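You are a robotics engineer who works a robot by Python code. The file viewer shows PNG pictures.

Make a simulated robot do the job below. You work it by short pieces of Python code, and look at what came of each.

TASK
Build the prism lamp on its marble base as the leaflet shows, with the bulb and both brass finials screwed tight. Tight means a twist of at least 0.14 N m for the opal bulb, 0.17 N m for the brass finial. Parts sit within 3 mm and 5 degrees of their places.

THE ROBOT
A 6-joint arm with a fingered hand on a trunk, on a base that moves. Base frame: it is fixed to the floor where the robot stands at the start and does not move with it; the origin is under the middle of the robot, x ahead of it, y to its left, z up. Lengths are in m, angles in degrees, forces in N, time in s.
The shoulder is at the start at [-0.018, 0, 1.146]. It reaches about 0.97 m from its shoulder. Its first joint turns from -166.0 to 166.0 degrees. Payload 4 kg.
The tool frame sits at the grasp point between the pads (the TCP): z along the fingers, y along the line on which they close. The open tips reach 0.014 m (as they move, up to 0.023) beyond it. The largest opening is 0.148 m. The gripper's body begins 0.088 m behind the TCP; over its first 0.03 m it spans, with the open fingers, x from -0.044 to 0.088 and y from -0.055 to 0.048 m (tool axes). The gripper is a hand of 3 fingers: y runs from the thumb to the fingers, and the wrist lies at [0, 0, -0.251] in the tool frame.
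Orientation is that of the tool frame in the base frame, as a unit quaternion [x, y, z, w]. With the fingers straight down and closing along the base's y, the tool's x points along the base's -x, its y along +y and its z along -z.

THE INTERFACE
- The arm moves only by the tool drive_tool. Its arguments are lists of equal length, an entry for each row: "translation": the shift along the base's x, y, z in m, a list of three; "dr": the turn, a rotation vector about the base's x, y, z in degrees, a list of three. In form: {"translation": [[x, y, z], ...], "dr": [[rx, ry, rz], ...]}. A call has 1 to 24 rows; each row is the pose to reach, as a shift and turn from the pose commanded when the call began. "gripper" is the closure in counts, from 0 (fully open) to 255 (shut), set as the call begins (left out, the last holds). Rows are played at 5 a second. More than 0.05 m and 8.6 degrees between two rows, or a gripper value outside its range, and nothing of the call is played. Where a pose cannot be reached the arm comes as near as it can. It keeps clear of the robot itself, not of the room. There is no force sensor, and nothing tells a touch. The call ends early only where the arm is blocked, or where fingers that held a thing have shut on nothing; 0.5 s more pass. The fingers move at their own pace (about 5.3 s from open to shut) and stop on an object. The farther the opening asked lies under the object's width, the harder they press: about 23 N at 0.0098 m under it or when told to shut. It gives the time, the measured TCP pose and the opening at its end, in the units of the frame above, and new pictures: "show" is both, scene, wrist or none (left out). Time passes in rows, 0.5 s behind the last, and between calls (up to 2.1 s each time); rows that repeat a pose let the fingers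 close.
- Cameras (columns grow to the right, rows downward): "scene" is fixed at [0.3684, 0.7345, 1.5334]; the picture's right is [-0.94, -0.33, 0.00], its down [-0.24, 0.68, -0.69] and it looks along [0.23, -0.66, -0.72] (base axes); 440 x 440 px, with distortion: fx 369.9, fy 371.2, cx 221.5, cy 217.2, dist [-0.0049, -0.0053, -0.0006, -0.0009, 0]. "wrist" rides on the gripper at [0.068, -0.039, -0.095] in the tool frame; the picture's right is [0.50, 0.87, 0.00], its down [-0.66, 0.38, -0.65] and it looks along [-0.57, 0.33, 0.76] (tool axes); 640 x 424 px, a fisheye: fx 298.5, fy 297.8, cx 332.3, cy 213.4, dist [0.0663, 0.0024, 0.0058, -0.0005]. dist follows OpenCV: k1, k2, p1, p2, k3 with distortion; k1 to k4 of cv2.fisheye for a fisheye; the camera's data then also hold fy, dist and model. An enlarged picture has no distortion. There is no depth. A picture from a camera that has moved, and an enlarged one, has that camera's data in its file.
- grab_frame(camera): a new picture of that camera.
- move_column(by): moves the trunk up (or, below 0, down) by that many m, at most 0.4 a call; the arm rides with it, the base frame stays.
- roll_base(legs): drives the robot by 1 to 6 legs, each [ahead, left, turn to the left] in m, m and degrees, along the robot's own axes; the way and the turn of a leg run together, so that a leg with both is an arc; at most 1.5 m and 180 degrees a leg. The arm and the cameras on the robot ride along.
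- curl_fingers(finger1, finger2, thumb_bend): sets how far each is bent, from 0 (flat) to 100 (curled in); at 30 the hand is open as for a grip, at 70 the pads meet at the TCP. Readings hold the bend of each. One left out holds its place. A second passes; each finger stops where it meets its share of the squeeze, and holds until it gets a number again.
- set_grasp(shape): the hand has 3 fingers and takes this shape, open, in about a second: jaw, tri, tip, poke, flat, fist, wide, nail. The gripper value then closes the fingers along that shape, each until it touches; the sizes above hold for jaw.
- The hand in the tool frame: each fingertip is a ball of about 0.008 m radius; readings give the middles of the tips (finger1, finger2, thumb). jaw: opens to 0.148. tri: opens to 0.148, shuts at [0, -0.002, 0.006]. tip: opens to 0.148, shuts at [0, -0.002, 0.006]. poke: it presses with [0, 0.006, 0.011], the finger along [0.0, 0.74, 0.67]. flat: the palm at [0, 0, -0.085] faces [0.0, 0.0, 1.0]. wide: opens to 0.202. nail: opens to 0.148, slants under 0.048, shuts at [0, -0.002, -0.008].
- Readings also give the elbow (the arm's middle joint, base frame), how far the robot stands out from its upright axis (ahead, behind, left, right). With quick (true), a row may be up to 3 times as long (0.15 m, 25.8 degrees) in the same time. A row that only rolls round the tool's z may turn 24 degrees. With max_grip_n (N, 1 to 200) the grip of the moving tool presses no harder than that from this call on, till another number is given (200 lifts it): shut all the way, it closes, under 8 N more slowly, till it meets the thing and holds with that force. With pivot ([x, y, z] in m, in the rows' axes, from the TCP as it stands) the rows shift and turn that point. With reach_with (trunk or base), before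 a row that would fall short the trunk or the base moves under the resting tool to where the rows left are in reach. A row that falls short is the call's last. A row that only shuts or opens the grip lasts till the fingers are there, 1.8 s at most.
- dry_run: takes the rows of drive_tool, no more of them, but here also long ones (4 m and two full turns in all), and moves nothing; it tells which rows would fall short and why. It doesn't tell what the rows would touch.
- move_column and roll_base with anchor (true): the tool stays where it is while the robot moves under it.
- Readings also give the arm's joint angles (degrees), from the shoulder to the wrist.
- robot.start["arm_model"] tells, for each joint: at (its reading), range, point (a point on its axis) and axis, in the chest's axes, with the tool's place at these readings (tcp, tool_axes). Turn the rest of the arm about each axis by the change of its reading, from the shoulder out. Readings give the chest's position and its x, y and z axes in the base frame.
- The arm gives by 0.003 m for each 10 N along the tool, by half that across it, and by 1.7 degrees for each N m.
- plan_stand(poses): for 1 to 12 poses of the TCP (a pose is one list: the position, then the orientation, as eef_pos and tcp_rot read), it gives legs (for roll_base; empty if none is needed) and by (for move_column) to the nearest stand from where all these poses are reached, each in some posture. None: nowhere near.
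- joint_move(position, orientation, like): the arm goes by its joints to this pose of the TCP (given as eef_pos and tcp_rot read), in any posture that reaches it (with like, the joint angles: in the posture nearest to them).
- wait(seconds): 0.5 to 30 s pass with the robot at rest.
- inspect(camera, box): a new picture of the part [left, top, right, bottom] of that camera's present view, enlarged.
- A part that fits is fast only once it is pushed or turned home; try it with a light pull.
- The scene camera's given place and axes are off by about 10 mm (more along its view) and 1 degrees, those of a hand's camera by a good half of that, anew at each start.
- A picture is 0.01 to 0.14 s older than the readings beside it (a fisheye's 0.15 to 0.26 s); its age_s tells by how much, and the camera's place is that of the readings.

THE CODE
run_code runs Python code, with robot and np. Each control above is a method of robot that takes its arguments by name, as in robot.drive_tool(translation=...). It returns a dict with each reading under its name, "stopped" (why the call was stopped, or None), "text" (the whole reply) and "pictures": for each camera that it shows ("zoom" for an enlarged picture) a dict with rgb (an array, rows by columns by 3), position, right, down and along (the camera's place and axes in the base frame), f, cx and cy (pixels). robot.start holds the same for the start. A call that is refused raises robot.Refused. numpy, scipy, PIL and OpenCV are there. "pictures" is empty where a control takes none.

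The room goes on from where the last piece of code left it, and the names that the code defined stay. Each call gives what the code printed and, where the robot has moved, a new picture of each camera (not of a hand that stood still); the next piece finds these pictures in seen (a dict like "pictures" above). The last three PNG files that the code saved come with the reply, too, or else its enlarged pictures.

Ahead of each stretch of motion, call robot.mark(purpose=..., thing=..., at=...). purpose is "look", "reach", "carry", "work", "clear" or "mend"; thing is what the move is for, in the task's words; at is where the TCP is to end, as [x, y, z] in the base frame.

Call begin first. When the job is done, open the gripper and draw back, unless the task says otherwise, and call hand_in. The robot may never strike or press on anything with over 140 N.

Request:
begin()

```text
The code runs in /workdir/runs/start0.
t: 0.0
eef_pos: [0.3596, -0.1838, 1.1388]
tcp_rot: [0.001, 1.0, 0.0, 0.0]
width: 0.1479
shape: jaw
bend: [30.0, 30.0, 30.0]
fingertips: [[0.0711, 0.0407, 0.0053], [-0.0712, 0.0415, 0.0064], [0.0001, -0.0817, 0.0062]]
joint angles: [27.8, 3.1, 0.0, 107.9, 3.3, 63.5, -119.1]
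elbow: [0.0728, -0.0267, 1.5076]
trunk travel left (down, up): [-0.293, 0.024]
robot x, y, heading: [0.0001, -0.0009, 0.0]
stands out: [0.443, 0.262, 0.336, 0.275]
chest position: [-0.0484, 0.0005, 1.1479]
chest axes: [[0.994, 0.0, -0.1091], [0.0, 1.0, 0.0], [0.1091, 0.0, 0.994]]
at 0 s; pictures: scene, wrist
```

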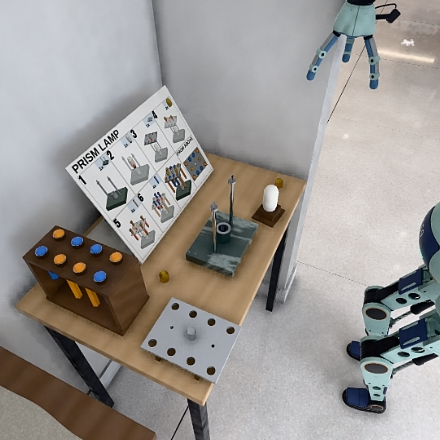

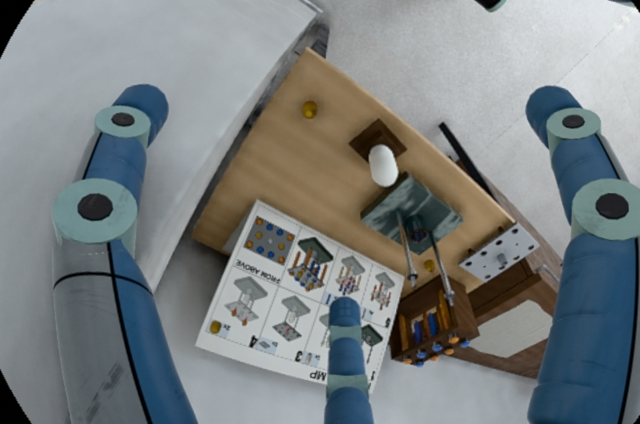

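```python
from PIL import Image
import cv2
print(robot.start.keys())
print(robot.start['arm_model'])
def save(p,name):
    Image.fromarray(p['rgb']).save(name)
r=robot.inspect(camera='scene',box=[55,75,225,275]); p=r['pictures']['zoom']; print(p['rgb'].shape, {k:v for k,v in p.items() if k!='rgb'}); save(p,'a.png')
r=robot.inspect(camera='wrist',box=[185,190,415,400]); p=r['pictures']['zoom']; print(p['rgb'].shape, {k:v for k,v in p.items() if k!='rgb'}); save(p,'b.png')
print({k:v for k,v in robot.start['pictures']['wrist'].items() if k!='rgb'})
print({k:v for k,v in robot.start['pictures']['scene'].items() if k!='rgb'})
```

```text
dict_keys(['stopped', 'text', 't', 'eef_pos', 'tcp_rot', 'width', 'shape', 'bend', 'fingertips', 'joint angles', 'elbow', 'trunk travel left (down, up)', 'robot x, y, heading', 'stands out', 'chest position', 'chest axes', 'pictures', 'arm_model'])
{'at': [27.79, 3.11, 0.0, 107.86, 3.27, 63.51, -119.11], 'range': [[-164.0, 164.0], [-84.0, 118.0], [0.0, 0.0], [2.0, 147.0], [-164.0, 164.0], [-115.0, 115.0], [-172.0, 172.0]], 'point': [[0.03, 0.0, -0.1675], [0.03, 0.0, 0.0], [0.0354, -0.0028, 0.1122], [0.0816, -0.0272, 0.3718], [0.185, -0.0817, 0.3677], [0.3791, -0.184, 0.2836], [0.3868, -0.184, 0.214]], 'axis': [[0.0, 0.0, -1.0], [0.4662, 0.8847, 0.0], [0.0, 0.0, 0.0], [0.4662, 0.8847, 0.0], [0.8261, -0.4353, -0.3579], [0.4835, 0.8737, 0.0532], [0.1094, 0.0, -0.994]], 'slides': [False, False, False, False, False, False, False], 'tcp': [0.4065, -0.184, 0.0344], 'tool_axes': [[-0.994, -0.0002, -0.1094], [-0.0002, 1.0, 0.0], [0.1094, 0.0, -0.994]]}
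(440, 440, 3) {'position': array([0.3684, 0.7345, 1.5334]), 'right': array([-0.9439, -0.3302,  0.    ]), 'down': array([-0.2378,  0.6796, -0.6939]), 'along': array([ 0.2292, -0.655 , -0.72  ]), 'f': 816.1, 'cx': 399.6, 'cy': 312.7, 'age_s': 0.054}
(640, 640, 3) {'position': array([ 0.2919, -0.2236,  1.2316]), 'right': array([-5.001e-01,  8.659e-01, -6.000e-04]), 'down': array([0.6547, 0.3786, 0.6542]), 'along': array([ 0.5667,  0.3268, -0.7564]), 'f': 701.2, 'cx': 417.4, 'cy': 84.2, 'age_s': 0.165}
{'position': array([ 0.2919, -0.2236,  1.2316]), 'right': array([-5.001e-01,  8.659e-01, -6.000e-04]), 'down': array([0.6547, 0.3786, 0.6542]), 'along': array([ 0.5667,  0.3268, -0.7564]), 'f': 298.5, 'cx': 332.3, 'cy': 213.4, 'fy': 297.8, 'dist': array([ 0.0663,  0.0024,  0.0058, -0.0005]), 'model': 'fisheye', 'age_s': 0.165}
{'position': array([0.3684, 0.7345, 1.5334]), 'right': array([-0.9439, -0.3302,  0.    ]), 'down': array([-0.2378,  0.6796, -0.6939]), 'along': array([ 0.2292, -0.655 , -0.72  ]), 'f': 369.9, 'cx': 221.5, 'cy': 217.2, 'fy': 371.2, 'dist': array([-0.0049, -0.0053, -0.0006, -0.0009,  0.    ]), 'model': 'radial', 'age_s': 0.054}
at 0 s; pictures: a.png, b.png
```

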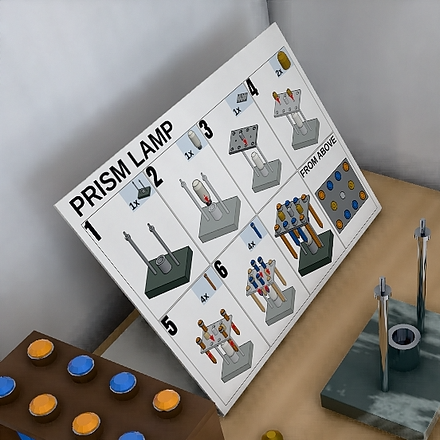

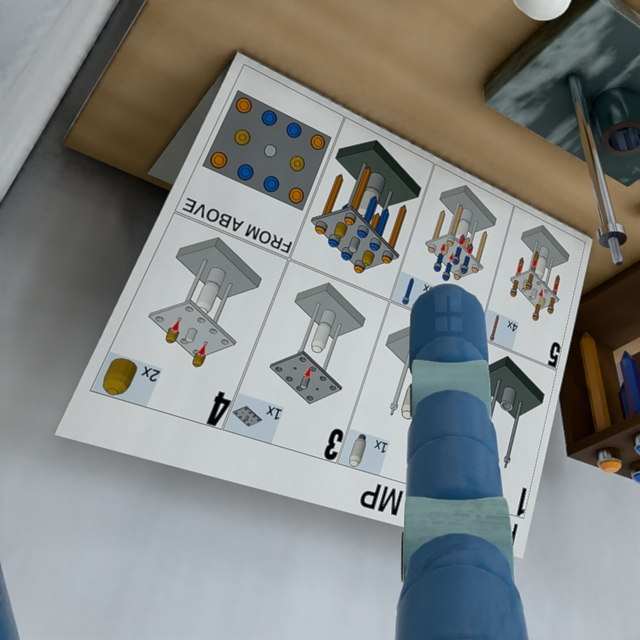

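```python
def zoom(cam,box,name=None):
    p=robot.inspect(camera=cam,box=[int(round(b)) for b in box])['pictures']['zoom']
    if name: save(p,name)
    return p
ps=[zoom('scene',b) for b in ([80,140,150,210],[125,100,195,170],[110,185,180,255],[150,135,220,205])]
im=np.vstack([np.hstack([ps[0]['rgb'],ps[1]['rgb']]),np.hstack([ps[2]['rgb'],ps[3]['rgb']])])
Image.fromarray(im).resize((1320,1320),Image.LANCZOS).save('a.png')
p=zoom('wrist',[235,205,335,305]); Image.fromarray(p['rgb'][::-1,::-1]).save('b.png')
p=zoom('wrist',[320,235,410,325]); Image.fromarray(p['rgb'][::-1,::-1]).save('c.png')
```

```text
at 0 s; pictures: a.png, b.png, c.png
```

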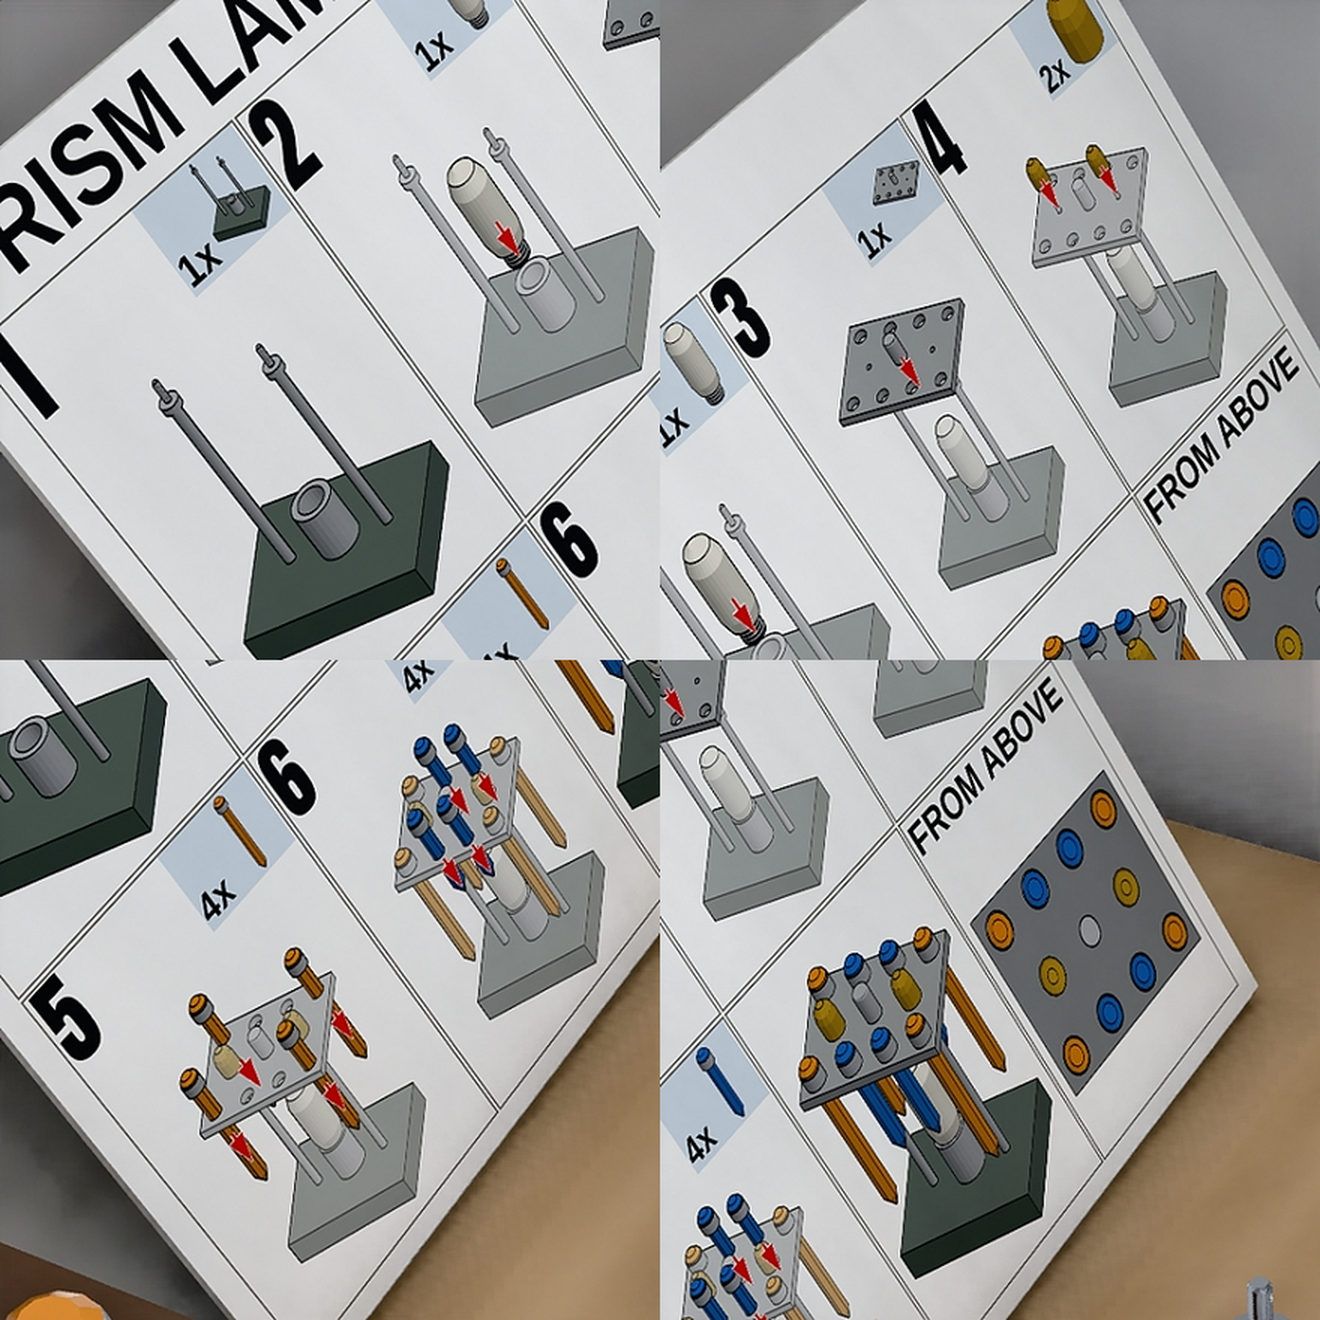

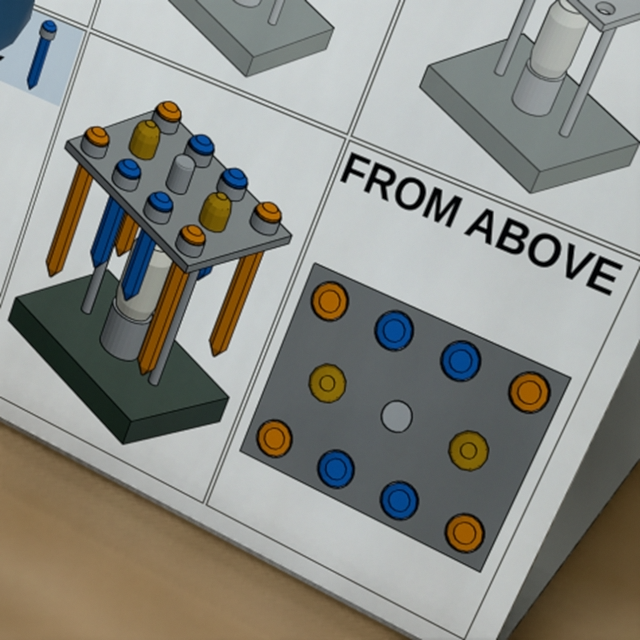

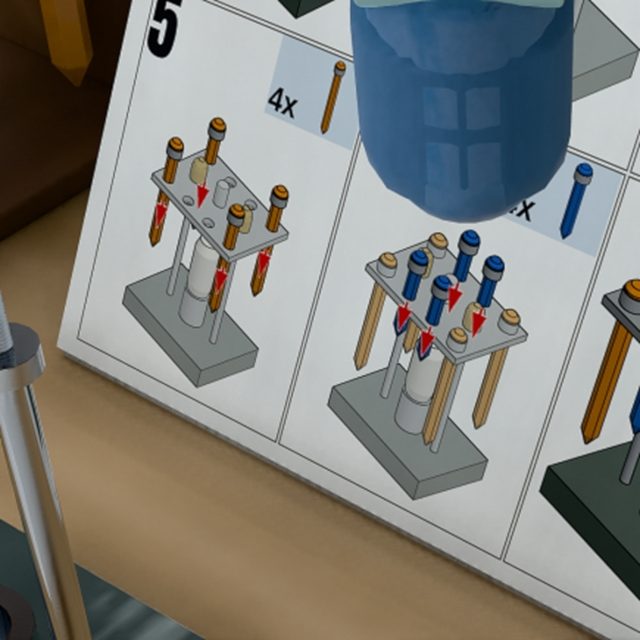

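```python
S={}
S['base']=zoom('scene',[170,170,280,280])
S['bulb']=zoom('scene',[235,165,305,235])
S['plate']=zoom('scene',[135,280,245,390])
S['rack']=zoom('scene',[15,210,155,350])
im=np.vstack([np.hstack([S['base']['rgb'],S['bulb']['rgb']]),np.hstack([S['plate']['rgb'],S['rack']['rgb']])])
Image.fromarray(im).resize((1320,1320),Image.LANCZOS).save('a.png')
W0={}
W0['bulb']=zoom('wrist',[290,85,410,205],'b.png')
W0['base']=zoom('wrist',[350,165,550,375],'c.png')
```

```text
at 0 s; pictures: a.png, b.png, c.png
```

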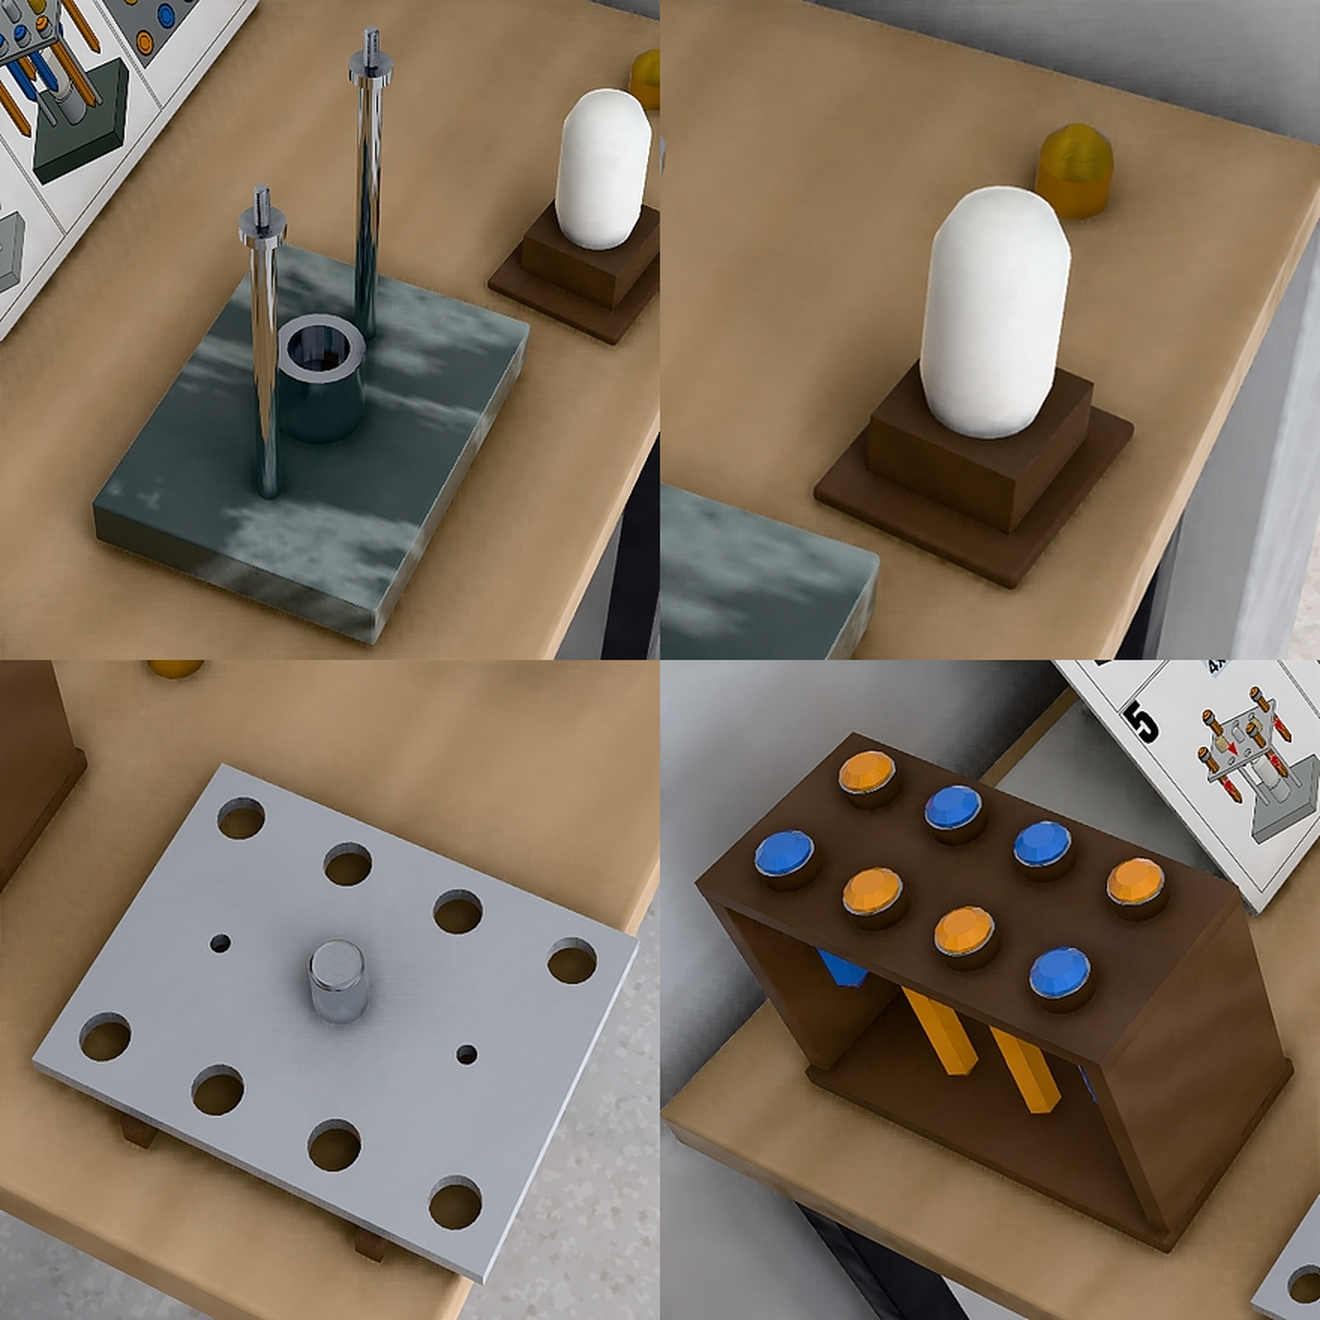

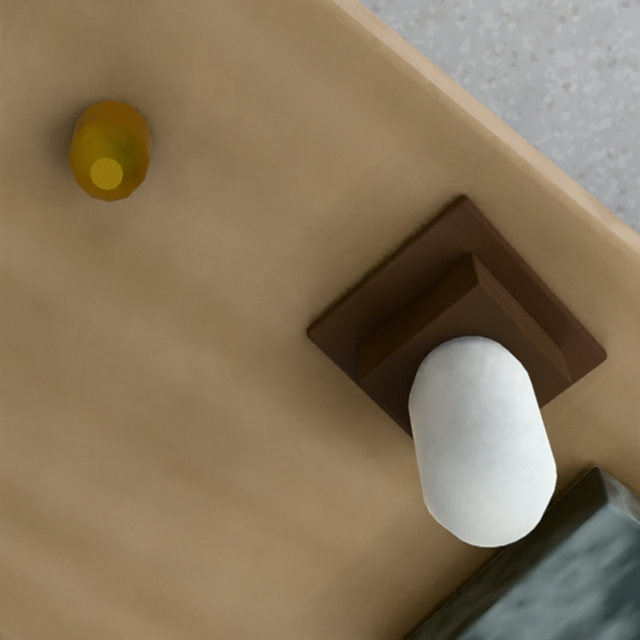

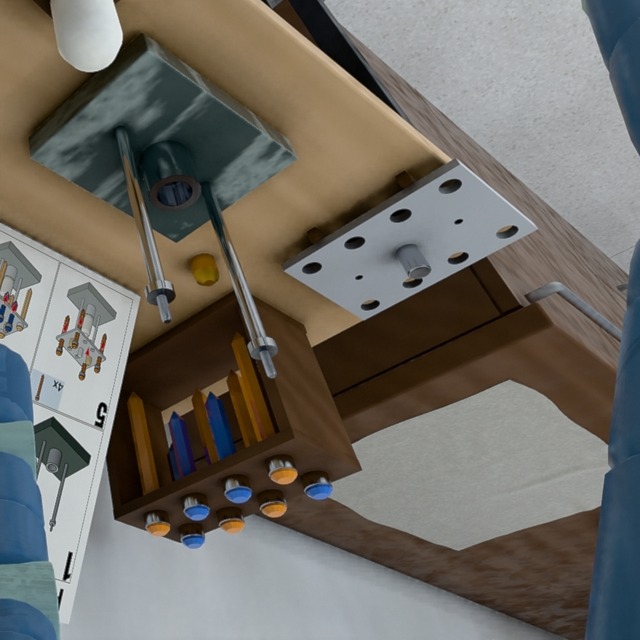

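```python
from scipy.spatial.transform import Rotation as Rot
from scipy.optimize import least_squares
np.set_printoptions(precision=4,suppress=True,linewidth=160)
def Rcam(p): return np.array([p['right'],p['down'],p['along']]).T
def ray(p,u,v):
    d=Rcam(p)@np.array([(u-p['cx'])/p['f'],(v-p['cy'])/p['f'],1.]); return np.array(p['position']),d/np.linalg.norm(d)
def tri(rays):
    A=np.zeros((3,3));b=np.zeros(3)
    for o,d in rays:
        M=np.eye(3)-np.outer(d,d);A+=M;b+=M@o
    X=np.linalg.solve(A,b)
    return X,[round(float(np.linalg.norm(np.cross(X-o,d)))*1000,1) for o,d in rays]
def T(s,uv,w,uv2,off=(0,0)):
    return tri([ray(S[s],(uv[0]-off[0])/1.5,(uv[1]-off[1])/1.5),ray(W0[w],*uv2)])
print('postA',T('base',(372,30),'base',(166,320)))
print('postB',T('base',(262,188),'base',(271,375)))
print('sock',T('base',(319,347),'base',(175,193)))
print('c1',T('base',(94,505),'base',(178,241)))
print('c2',T('base',(378,611),'base',(297,157)))
print('c3',T('base',(529,325),'base',(147,48)))
print('c4',T('base',(282,243),'base',(30,154)))
print('bulbtop',T('bulb',(1003,208),'bulb',(492,500),(660,0)))
print('fin1top',T('bulb',(1078,133),'bulb',(106,173),(660,0)))
print('stand c',T('bulb',(1134,422),'bulb',(464,195),(660,0)))
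print('stand c',T('bulb',(1013,582),'bulb',(607,356),(660,0)))
print('stand top c',T('bulb',(1094,383),'bulb',(478,283),(660,0)))
print('knob',T('plate',(337,963),'base',(419,271),(0,660)))
print('pl',T('plate',(222,764),'base',(284,269),(0,660)))
print('pl',T('plate',(638,938),'base',(458,163),(0,660)))
print('pl',T('plate',(483,1279),'base',(537,228),(0,660)))
print('pl',T('plate',(33,1060),'base',(362,320),(0,660)))
print('prism',T('rack',(1060,970),'base',(319,491),(660,660)))
print('prism',T('rack',(1136,880),'base',(284,476),(660,660)))
print('prism',T('rack',(866,770),'base',(158,529),(660,660)))
print('prism',T('rack',(783,850),'base',(193,541),(660,660)))
```

```text
postA (array([0.5661, 0.0812, 0.9649]), [5.8, 5.8])
postB (array([0.576 , 0.1826, 0.9672]), [5.0, 5.0])
sock (array([0.5692, 0.1299, 0.8264]), [7.4, 7.4])
c1 (array([0.6433, 0.2114, 0.7848]), [6.2, 6.2])
c2 (array([0.5107, 0.224 , 0.7866]), [7.0, 7.0])
c3 (array([0.493 , 0.047 , 0.7822]), [9.6, 9.6])
c4 (array([0.6234, 0.0319, 0.7801]), [5.6, 5.6])
bulbtop (array([ 0.4808, -0.028 ,  0.8576]), [11.2, 11.2])
fin1top (array([ 0.4809, -0.1662,  0.7757]), [11.4, 11.4])
stand c (array([ 0.4349, -0.0575,  0.7585]), [11.6, 11.6])
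stand c (array([0.4558, 0.0217, 0.7591]), [10.1, 10.1])
stand top c (array([ 0.4488, -0.0446,  0.7832]), [10.5, 10.5])
knob (array([0.5444, 0.4095, 0.8085]), [5.7, 5.7])
pl (array([0.626 , 0.3348, 0.7798]), [5.7, 5.7])
pl (array([0.4491, 0.3519, 0.7823]), [7.3, 7.3])
pl (array([0.4626, 0.4849, 0.7844]), [5.7, 5.7])
pl (array([0.6406, 0.4662, 0.7823]), [3.0, 3.0])
prism (array([0.7286, 0.4193, 0.9356]), [1.4, 1.4])
prism (array([0.7232, 0.3676, 0.9353]), [1.5, 1.5])
prism (array([0.8769, 0.3501, 0.9329]), [0.2, 0.2])
prism (array([0.882 , 0.4021, 0.9334]), [0.2, 0.2])
at 0 s; pictures: none, as the robot has not moved
```

```python
S['hand']=zoom('scene',[300,0,405,105])
Image.fromarray(S['hand']['rgb']).resize((1320,1320),Image.LANCZOS).save('a.png')
W0['f1']=zoom('wrist',[40,70,220,260],'b.png')
W0['th']=zoom('wrist',[285,285,415,424],'c.png')
print(robot.start['text'])
```

```text
t: 0.0
eef_pos: [0.3596, -0.1838, 1.1388]
tcp_rot: [0.001, 1.0, 0.0, 0.0]
width: 0.1479
shape: jaw
bend: [30.0, 30.0, 30.0]
fingertips: [[0.0711, 0.0407, 0.0053], [-0.0712, 0.0415, 0.0064], [0.0001, -0.0817, 0.0062]]
joint angles: [27.8, 3.1, 0.0, 107.9, 3.3, 63.5, -119.1]
elbow: [0.0728, -0.0267, 1.5076]
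trunk travel left (down, up): [-0.293, 0.024]
robot x, y, heading: [0.0001, -0.0009, 0.0]
stands out: [0.443, 0.262, 0.336, 0.275]
chest position: [-0.0484, 0.0005, 1.1479]
chest axes: [[0.994, 0.0, -0.1091], [0.0, 1.0, 0.0], [0.1091, 0.0, 0.994]]
at 0 s; pictures: a.png, b.png, c.png
```

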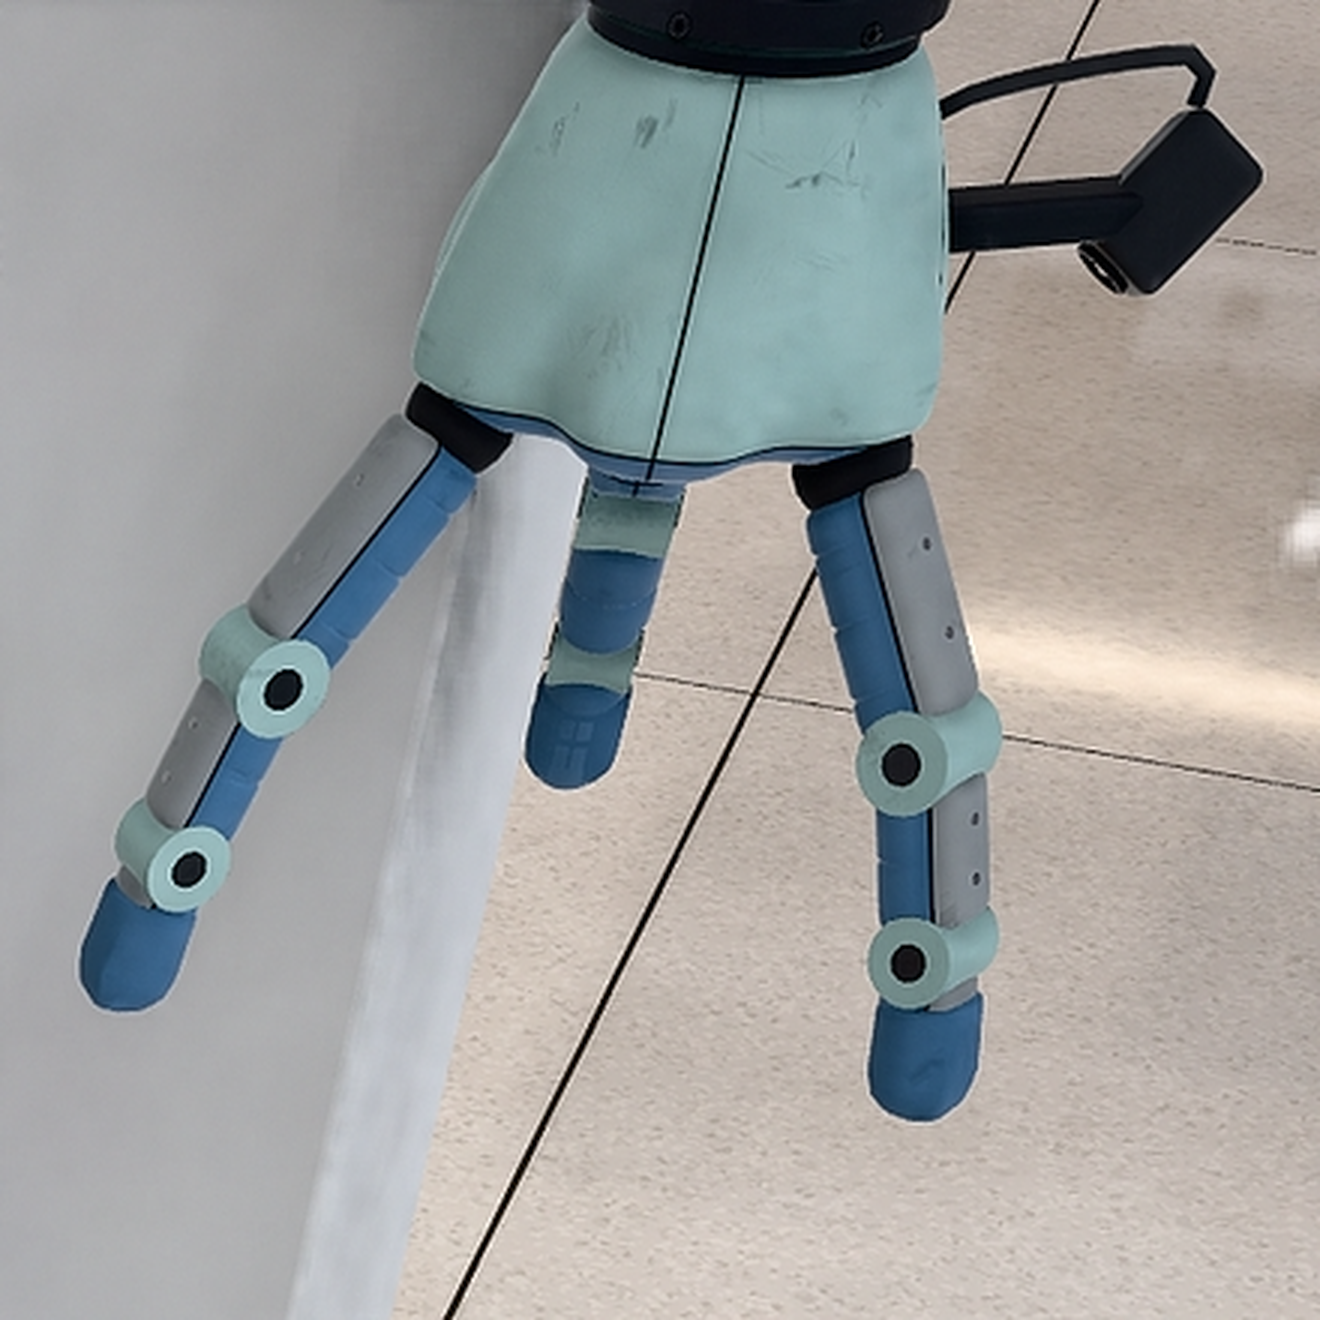

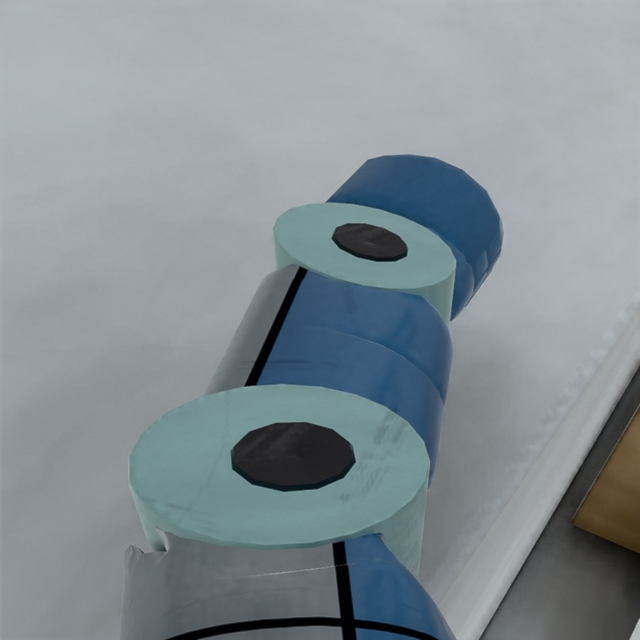

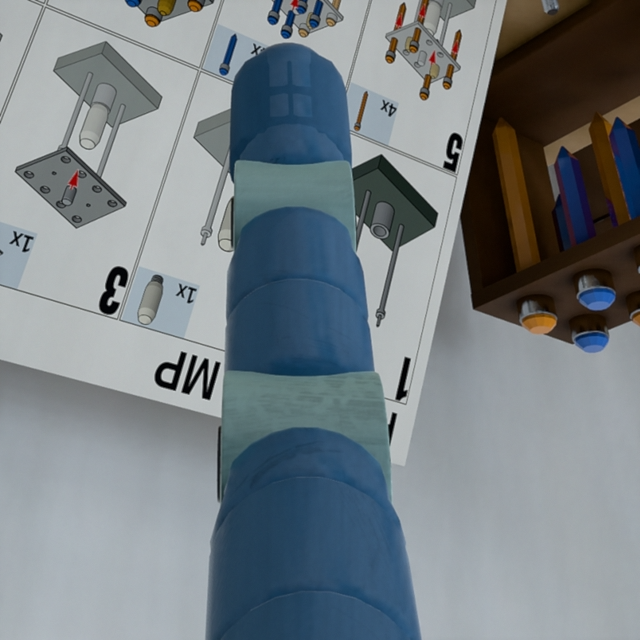

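```python
import time, pickle
t0=time.time()
def tiles(cam,l,t,r,b,size,step):
    out=[]
    W,H=(440,440) if cam=='scene' else (640,424)
    nx=max(1,int(np.ceil((r-l-size)/step))+1); ny=max(1,int(np.ceil((b-t-size)/step))+1)
    for y in np.linspace(t,b-size,ny):
        for x in np.linspace(l,r-size,nx):
            x=int(min(max(x,0),W-size)); y=int(min(max(y,0),H-size))
            out.append(zoom(cam,[x,y,x+size,y+size]))
    return out
V={}
V['s0']=dict(cam='scene',tiles=tiles('scene',10,160,310,410,74,64)+tiles('scene',300,10,390,100,90,64)+tiles('scene',55,75,225,245,170,64))
print(time.time()-t0,len(V['s0']['tiles']))
V['w0']=dict(cam='wrist',tiles=tiles('wrist',280,40,560,380,106,90)+tiles('wrist',70,70,190,190,120,90)+tiles('wrist',500,70,620,190,120,90)+tiles('wrist',185,190,345,370,180,90),rd=robot.start)
print(time.time()-t0,len(V['w0']['tiles']))
q=[0,1,0,0]
P=[[0.48,-0.166,0.77],[0.48,-0.03,0.85],[0.57,0.13,0.88],[0.57,0.13,1.1],[0.544,0.41,0.80],[0.88,0.40,0.93],[0.88,0.40,1.09],[0.88,0.35,1.09],[0.66,0.27,0.77],[0.51,0.06,1.12]]
print(robot.plan_stand(poses=[p+q for p in P])['text'])
print(robot.plan_stand(poses=[p+q for p in P[:5]+P[8:9]])['text'])
```

```text
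13.435801029205322 22
32.87682485580444 15
legs: [[0.3, 0.225, 0.0]]
by: 0.0
legs: [[0.15, 0.075, 0.0]]
by: 0.0
at 0 s; pictures: scene, wrist, 053_zoom.png, 054_zoom.png, 055_zoom.png
```

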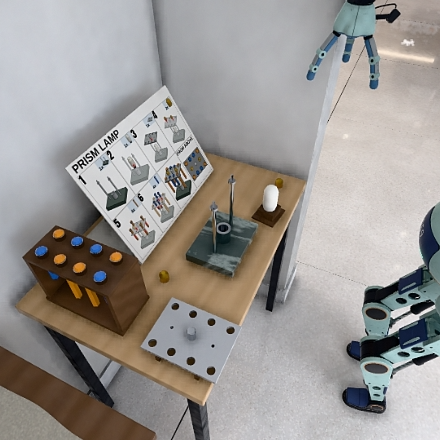

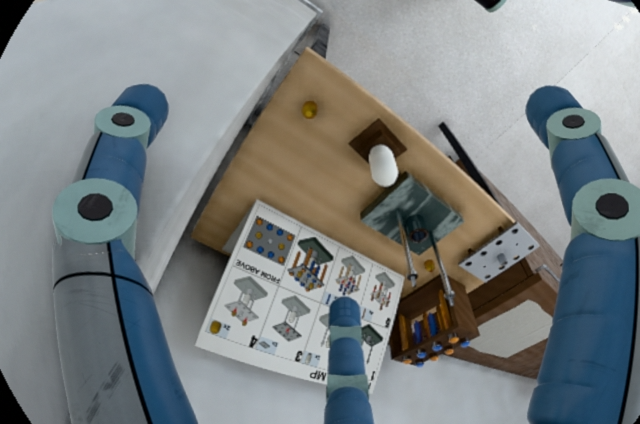

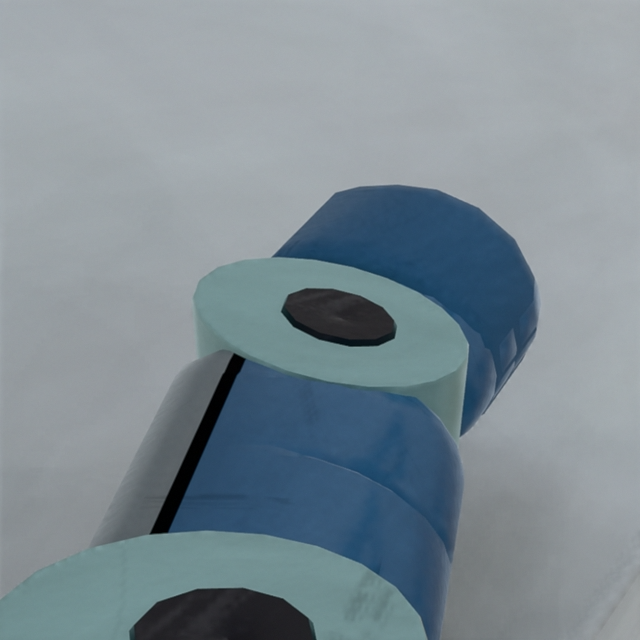

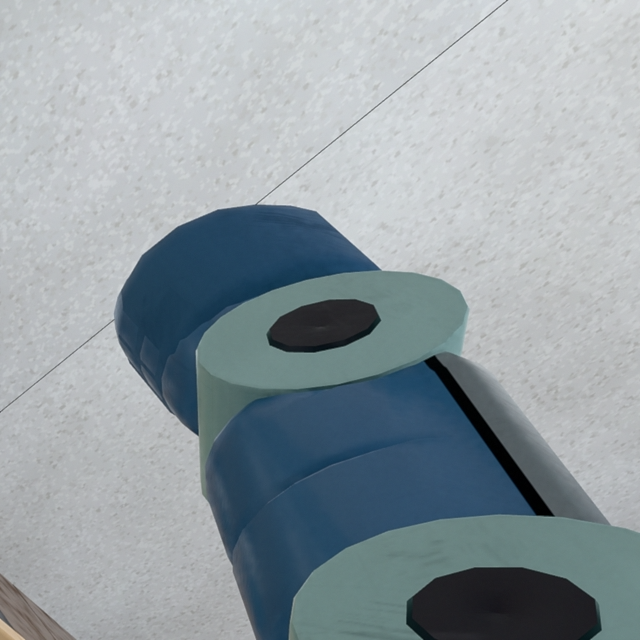

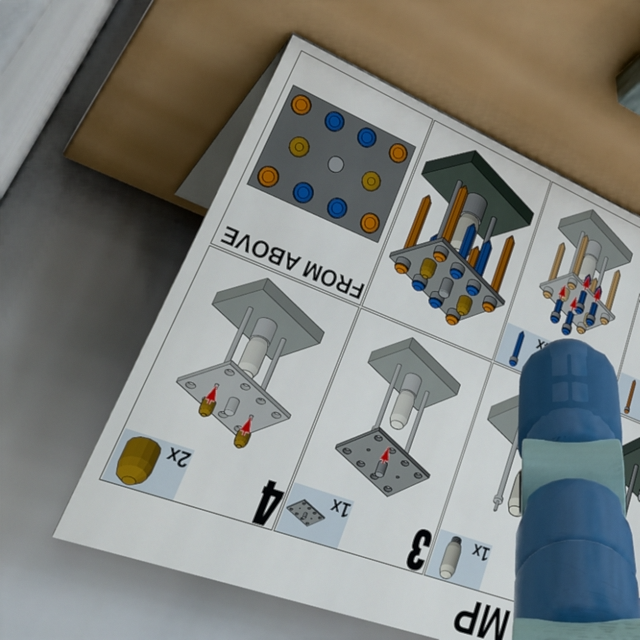

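```python
CAL=dict(scene=np.zeros(6),wrist=np.zeros(6))
def ortho(R):
    u,s,vt=np.linalg.svd(R); return u@vt
def given(v):
    if 'R0' not in v:
        p=v['tiles'][0]; v['R0']=ortho(Rcam(p)); v['p0']=np.array(p['position'],float)
    return v['p0'],v['R0']
def campose(v,cal=None):
    c=(cal or CAL)[v['cam']]; p0,R0=given(v)
    p=p0+R0@c[:3]; R=R0@Rot.from_rotvec(c[3:]).as_matrix()
    if 'adj' in v:
        p=p+v['adj'][:3]; R=Rot.from_rotvec(v['adj'][3:]).as_matrix()@R
    return p,R
def sample(v,D):
    sh=D.shape[:-1]; D=D.reshape(-1,3); x=D[:,0]/D[:,2]; y=D[:,1]/D[:,2]
    out=np.zeros((len(D),3),np.float32); best=np.full(len(D),-1.)
    from scipy.ndimage import map_coordinates
    for t in v['tiles']:
        h,w=t['rgb'].shape[:2]
        u=x*t['f']+t['cx']; vv=y*t['f']+t['cy']
        m=np.minimum(np.minimum(u,w-1-u),np.minimum(vv,h-1-vv))
        sc=np.where((m>=1)&(D[:,2]>0),t['f']*(1+0.2*np.minimum(m,60)/60),-1)
        k=sc>best
        if k.any():
            for c in range(3): out[k,c]=map_coordinates(t['rgb'][...,c].astype(np.float32),[vv[k],u[k]],order=1)
            best[k]=sc[k]
    return out.reshape(sh+(3,)),(best>0).reshape(sh)
class VV:
    def __init__(s,v,X,half,n=640,up=(0,0,1)):
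        s.v=v; p,R=campose(v); z=np.array(X,float)-p; d=np.linalg.norm(z); z/=d
        x=np.cross(z,np.array(up,float)); x/=np.linalg.norm(x); y=np.cross(z,x)
        s.Rv=R.T@np.array([x,y,z]).T; s.f=n/2/(half/d); s.c=(n-1)/2; s.n=n
        uu,vv=np.meshgrid(np.arange(n),np.arange(n))
        s.img=np.ascontiguousarray(sample(v,s.dir(uu,vv))[0].clip(0,255).astype(np.uint8))
    def dir(s,u,v):
        u=np.asarray(u,float);v=np.asarray(v,float)
        d=np.stack([(u-s.c)/s.f,(v-s.c)/s.f,np.ones_like(u)],-1)@s.Rv.T
        return d/np.linalg.norm(d,axis=-1,keepdims=True)
    def ray(s,u,v):
        p,R=campose(s.v); return p,R@s.dir(u,v)
    def atz(s,u,v,z):
        o,d=s.ray(u,v); return o+d*(z-o[2])/d[2]
    def proj(s,X):
        p,R=campose(s.v); q=(np.array(X,float)-p)@R@s.Rv
        return q[...,:2]/q[...,2:]*s.f+s.c
    def dots(s,X,col=(255,0,0),r=1):
        for q in s.proj(np.array(X).reshape(-1,3)):
            if np.all(np.abs(q)<5000): cv2.circle(s.img,(int(round(q[0]*16)),int(round(q[1]*16))),int(r*16),col,-1,cv2.LINE_AA,4)
        return s
def sheet(ims,cols,name):
    ims=[i.img if isinstance(i,VV) else i for i in ims]
    while len(ims)%cols: ims.append(np.zeros_like(ims[0]))
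    Image.fromarray(np.vstack([np.hstack(ims[i:i+cols]) for i in range(0,len(ims),cols)])).save(name)
def pdir(p,u,v):
    d=np.array([(u-p['cx'])/p['f'],(v-p['cy'])/p['f'],1.]); return d/np.linalg.norm(d)
# rough matches
OBS=[]
def addm(n,s,uv,w,uv2,off=(0,0)):
    OBS.append((n,'s0',pdir(S[s],(uv[0]-off[0]+.5)/1.5-.5,(uv[1]-off[1]+.5)/1.5-.5))); OBS.append((n,'w0',pdir(W0[w],*uv2)))
addm('pA','base',(372,30),'base',(166,320));addm('pB','base',(262,188),'base',(271,375));addm('sock','base',(319,347),'base',(175,193))
addm('c1','base',(94,505),'base',(178,241));addm('c2','base',(378,611),'base',(297,157));addm('c3','base',(529,325),'base',(147,48));addm('c4','base',(282,243),'base',(30,154))
addm('f1','bulb',(1078,133),'bulb',(106,173),(660,0));addm('s1','bulb',(1134,422),'bulb',(464,197),(660,0));addm('s2','bulb',(1013,580),'bulb',(607,356),(660,0));addm('s3','bulb',(1094,383),'bulb',(478,283),(660,0))
addm('knob','plate',(337,963),'base',(419,271),(0,660));addm('p1','plate',(222,764),'base',(284,269),(0,660));addm('p2','plate',(638,938),'base',(458,163),(0,660));addm('p3','plate',(483,1279),'base',(537,228),(0,660));addm('p4','plate',(33,1060),'base',(362,320),(0,660))
addm('r1','rack',(1103,1068),'base',(361,470),(660,660));addm('r2','rack',(1240,884),'base',(293,436),(660,660));addm('r3','rack',(853,733),'base',(114,519),(660,660))
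OBS.append(('lf1','s0',pdir(V['s0']['tiles'][-1],0,0)))
OBS.pop()
def toolpose(rd): return np.array(rd['eef_pos']),Rot.from_quat(rd['tcp_rot']).as_matrix()
tp,tR=toolpose(robot.start)
tips=np.array(robot.start['fingertips'])@tR.T+tp
def circ(c,r,n=48,ax=(0,0,1),a0=0,a1=360):
    ax=np.array(ax,float);ax/=np.linalg.norm(ax)
    e1=np.array([1.,0,0]) if abs(ax[0])<0.9 else np.array([0,1.,0]); e1=e1-ax*(e1@ax); e1/=np.linalg.norm(e1); e2=np.cross(ax,e1)
    a=np.radians(np.linspace(a0,a1,n,endpoint=False)); return np.array(c)+r*(np.outer(np.cos(a),e1)+np.outer(np.sin(a),e2))
V['w0']['tiles']+= [W0['th'],W0['f1']]
ims=[]
for k in ['s0','w0']:
    for t in tips:
        a=VV(V[k],t,0.025,400); a.dots(circ(t,0.008,ax=t-campose(V[k])[0])); ims.append(a)
sheet(ims,3,'a.png'); tipviews=ims
p0,R0=given(V['w0']); print(tR.T@(p0-tp)); print(tR.T@R0)
```

```text
[ 0.0676 -0.0399 -0.0928]
[[ 0.5019 -0.654  -0.5661]
 [ 0.8649  0.3799  0.3279]
 [ 0.0006 -0.6542  0.7563]]
at 0 s; pictures: a.png
```

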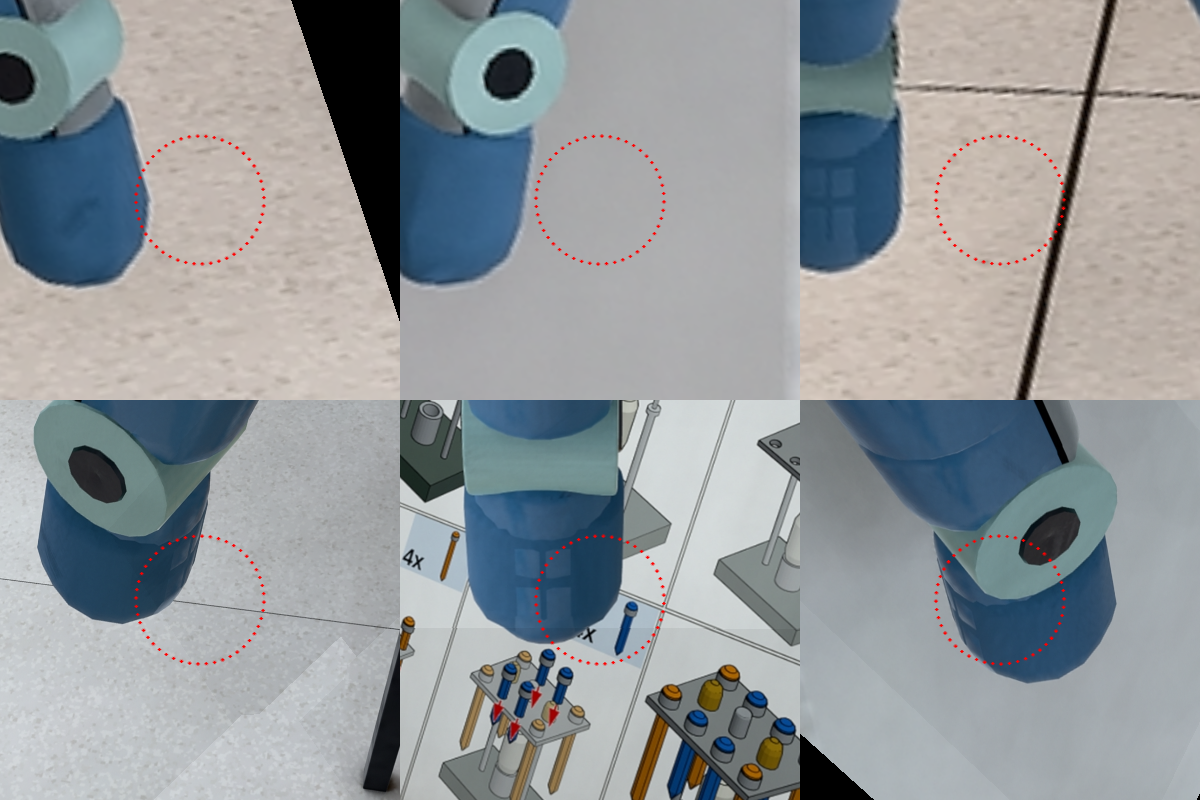

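```python
tp_px=[(78,220),(55,218),(32,205),(120,153),(145,173),(232,212)]
TIPOBS=[(('s0' if i<3 else 'w0'),tips[i%3],tipviews[i].dir(*tp_px[i])) for i in range(6)]
names=sorted({o[0] for o in OBS})
def angres(v,X,d,cal):
    p,R=campose(v,cal); q=R.T@(X-p); q/=np.linalg.norm(q); return q-d
X0={n:tri([(campose(V[k])[0],campose(V[k])[1]@d) for m,k,d in OBS if m==n])[0] for n in names}
def f(x):
    cal=dict(scene=x[:6],wrist=x[6:12]); Xs=dict(zip(names,x[12:].reshape(-1,3))); r=[]
    for n,k,d in OBS: r+=list(angres(V[k],Xs[n],d,cal)/0.0015)
    for k,X,d in TIPOBS: r+=list(angres(V[k],X,d,cal)/(0.002 if k=='s0' else 0.008))
    r+=list(x[:3]/[.01,.01,.02])+list(x[3:6]/0.017)+list(x[6:9]/0.006)+list(x[9:12]/0.01)
    for g in (['pA','pB'],['c1','c2','c3','c4'],['p1','p2','p3','p4'],['r1','r2','r3']):
        z=np.array([Xs[n][2] for n in g]); r+=list((z-z.mean())/0.0002)
    return np.array(r)
s=least_squares(f,np.r_[np.zeros(12),np.array([X0[n] for n in names]).ravel()],loss='soft_l1')
CAL=dict(scene=s.x[:6],wrist=s.x[6:12]); print(CAL,s.cost)
print(np.sqrt(np.diag(np.linalg.inv(s.jac.T@s.jac)))[:15])
XS=dict(zip(names,s.x[12:].reshape(-1,3)))
for n in names: print(n,XS[n])
ims=[VV(V[k],X,h,500) for k in ['s0','w0'] for X,h in [(XS['pA']-[0,0,.012],.025),(XS['pB']-[0,0,.012],.025),(XS['sock']-[0,0,.012],.05)]]
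sheet(ims,3,'a.png')
```

```text
{'scene': array([-0.001 , -0.0073,  0.0054, -0.0027,  0.0166,  0.0168]), 'wrist': array([-0.0045,  0.0008,  0.0107,  0.0023, -0.0069, -0.0013])} 7.264334741739405
[0.0065 0.007  0.0114 0.0058 0.006  0.0057 0.0012 0.0009 0.001  0.0045 0.0065 0.005  0.0045 0.0059 0.0045]
c1 [0.6393 0.1961 0.7849]
c2 [0.5096 0.2108 0.7849]
c3 [0.4882 0.0362 0.7849]
c4 [0.6165 0.0197 0.7849]
f1 [ 0.4723 -0.1705  0.7838]
knob [0.5463 0.395  0.8035]
p1 [0.6253 0.319  0.7774]
p2 [0.4508 0.3397 0.7775]
p3 [0.4666 0.4728 0.7774]
p4 [0.6429 0.4504 0.7774]
pA [0.5593 0.0657 0.965 ]
pB [0.5718 0.1655 0.965 ]
r1 [0.6966 0.4293 0.9162]
r2 [0.6847 0.3278 0.9162]
r3 [0.9043 0.3025 0.9162]
s1 [ 0.4301 -0.0645  0.7625]
s2 [0.4517 0.0121 0.7619]
s3 [ 0.4437 -0.0526  0.787 ]
sock [0.5645 0.1161 0.8273]
at 0 s; pictures: a.png
```

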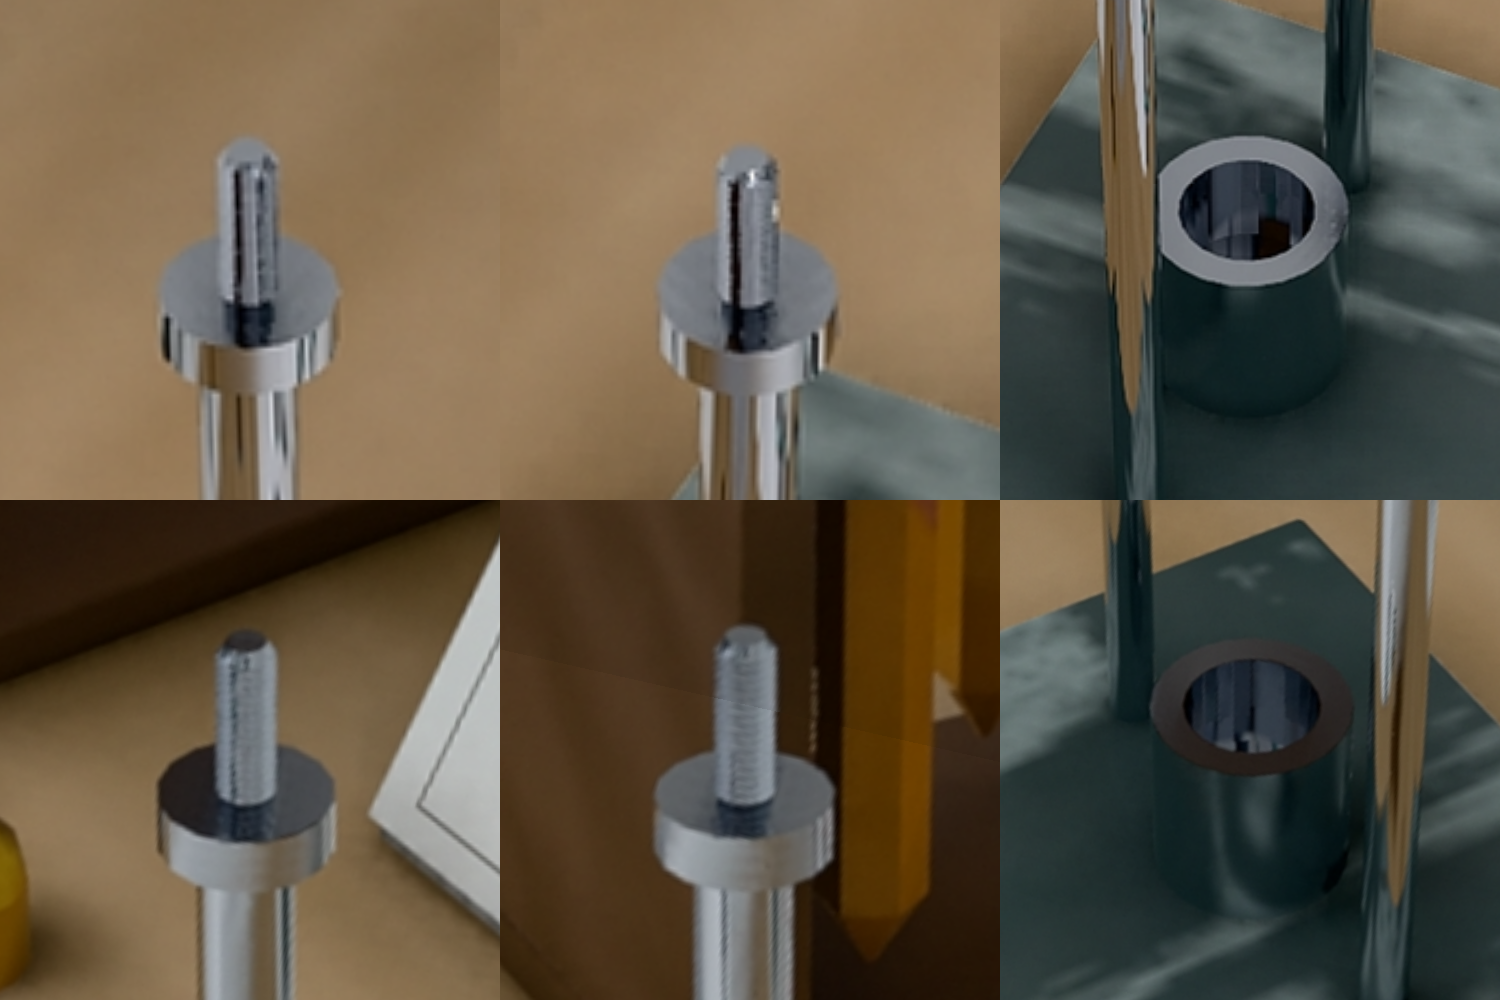

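```python
ims=[VV(V[k],X,h,500) for k in ['s0','w0'] for X,h in [([0.478,-0.036,0.81],.0625),(XS['f1']-[0,0,.012],.025),([0.66,0.27,0.77],.05)]]
sheet(ims,3,'a.png')
p=zoom('scene',[118,118,142,142]); p2=zoom('scene',[120,135,160,175]); p3=zoom('wrist',[300,345,324,369]);p4=zoom('scene',[158,90,182,114])
sheet([p['rgb'],p2['rgb'],cv2.resize(p3['rgb'][::-1,::-1],(440,440)),p4['rgb']],2,'b.png')
```

```text
at 0 s; pictures: a.png, b.png
```

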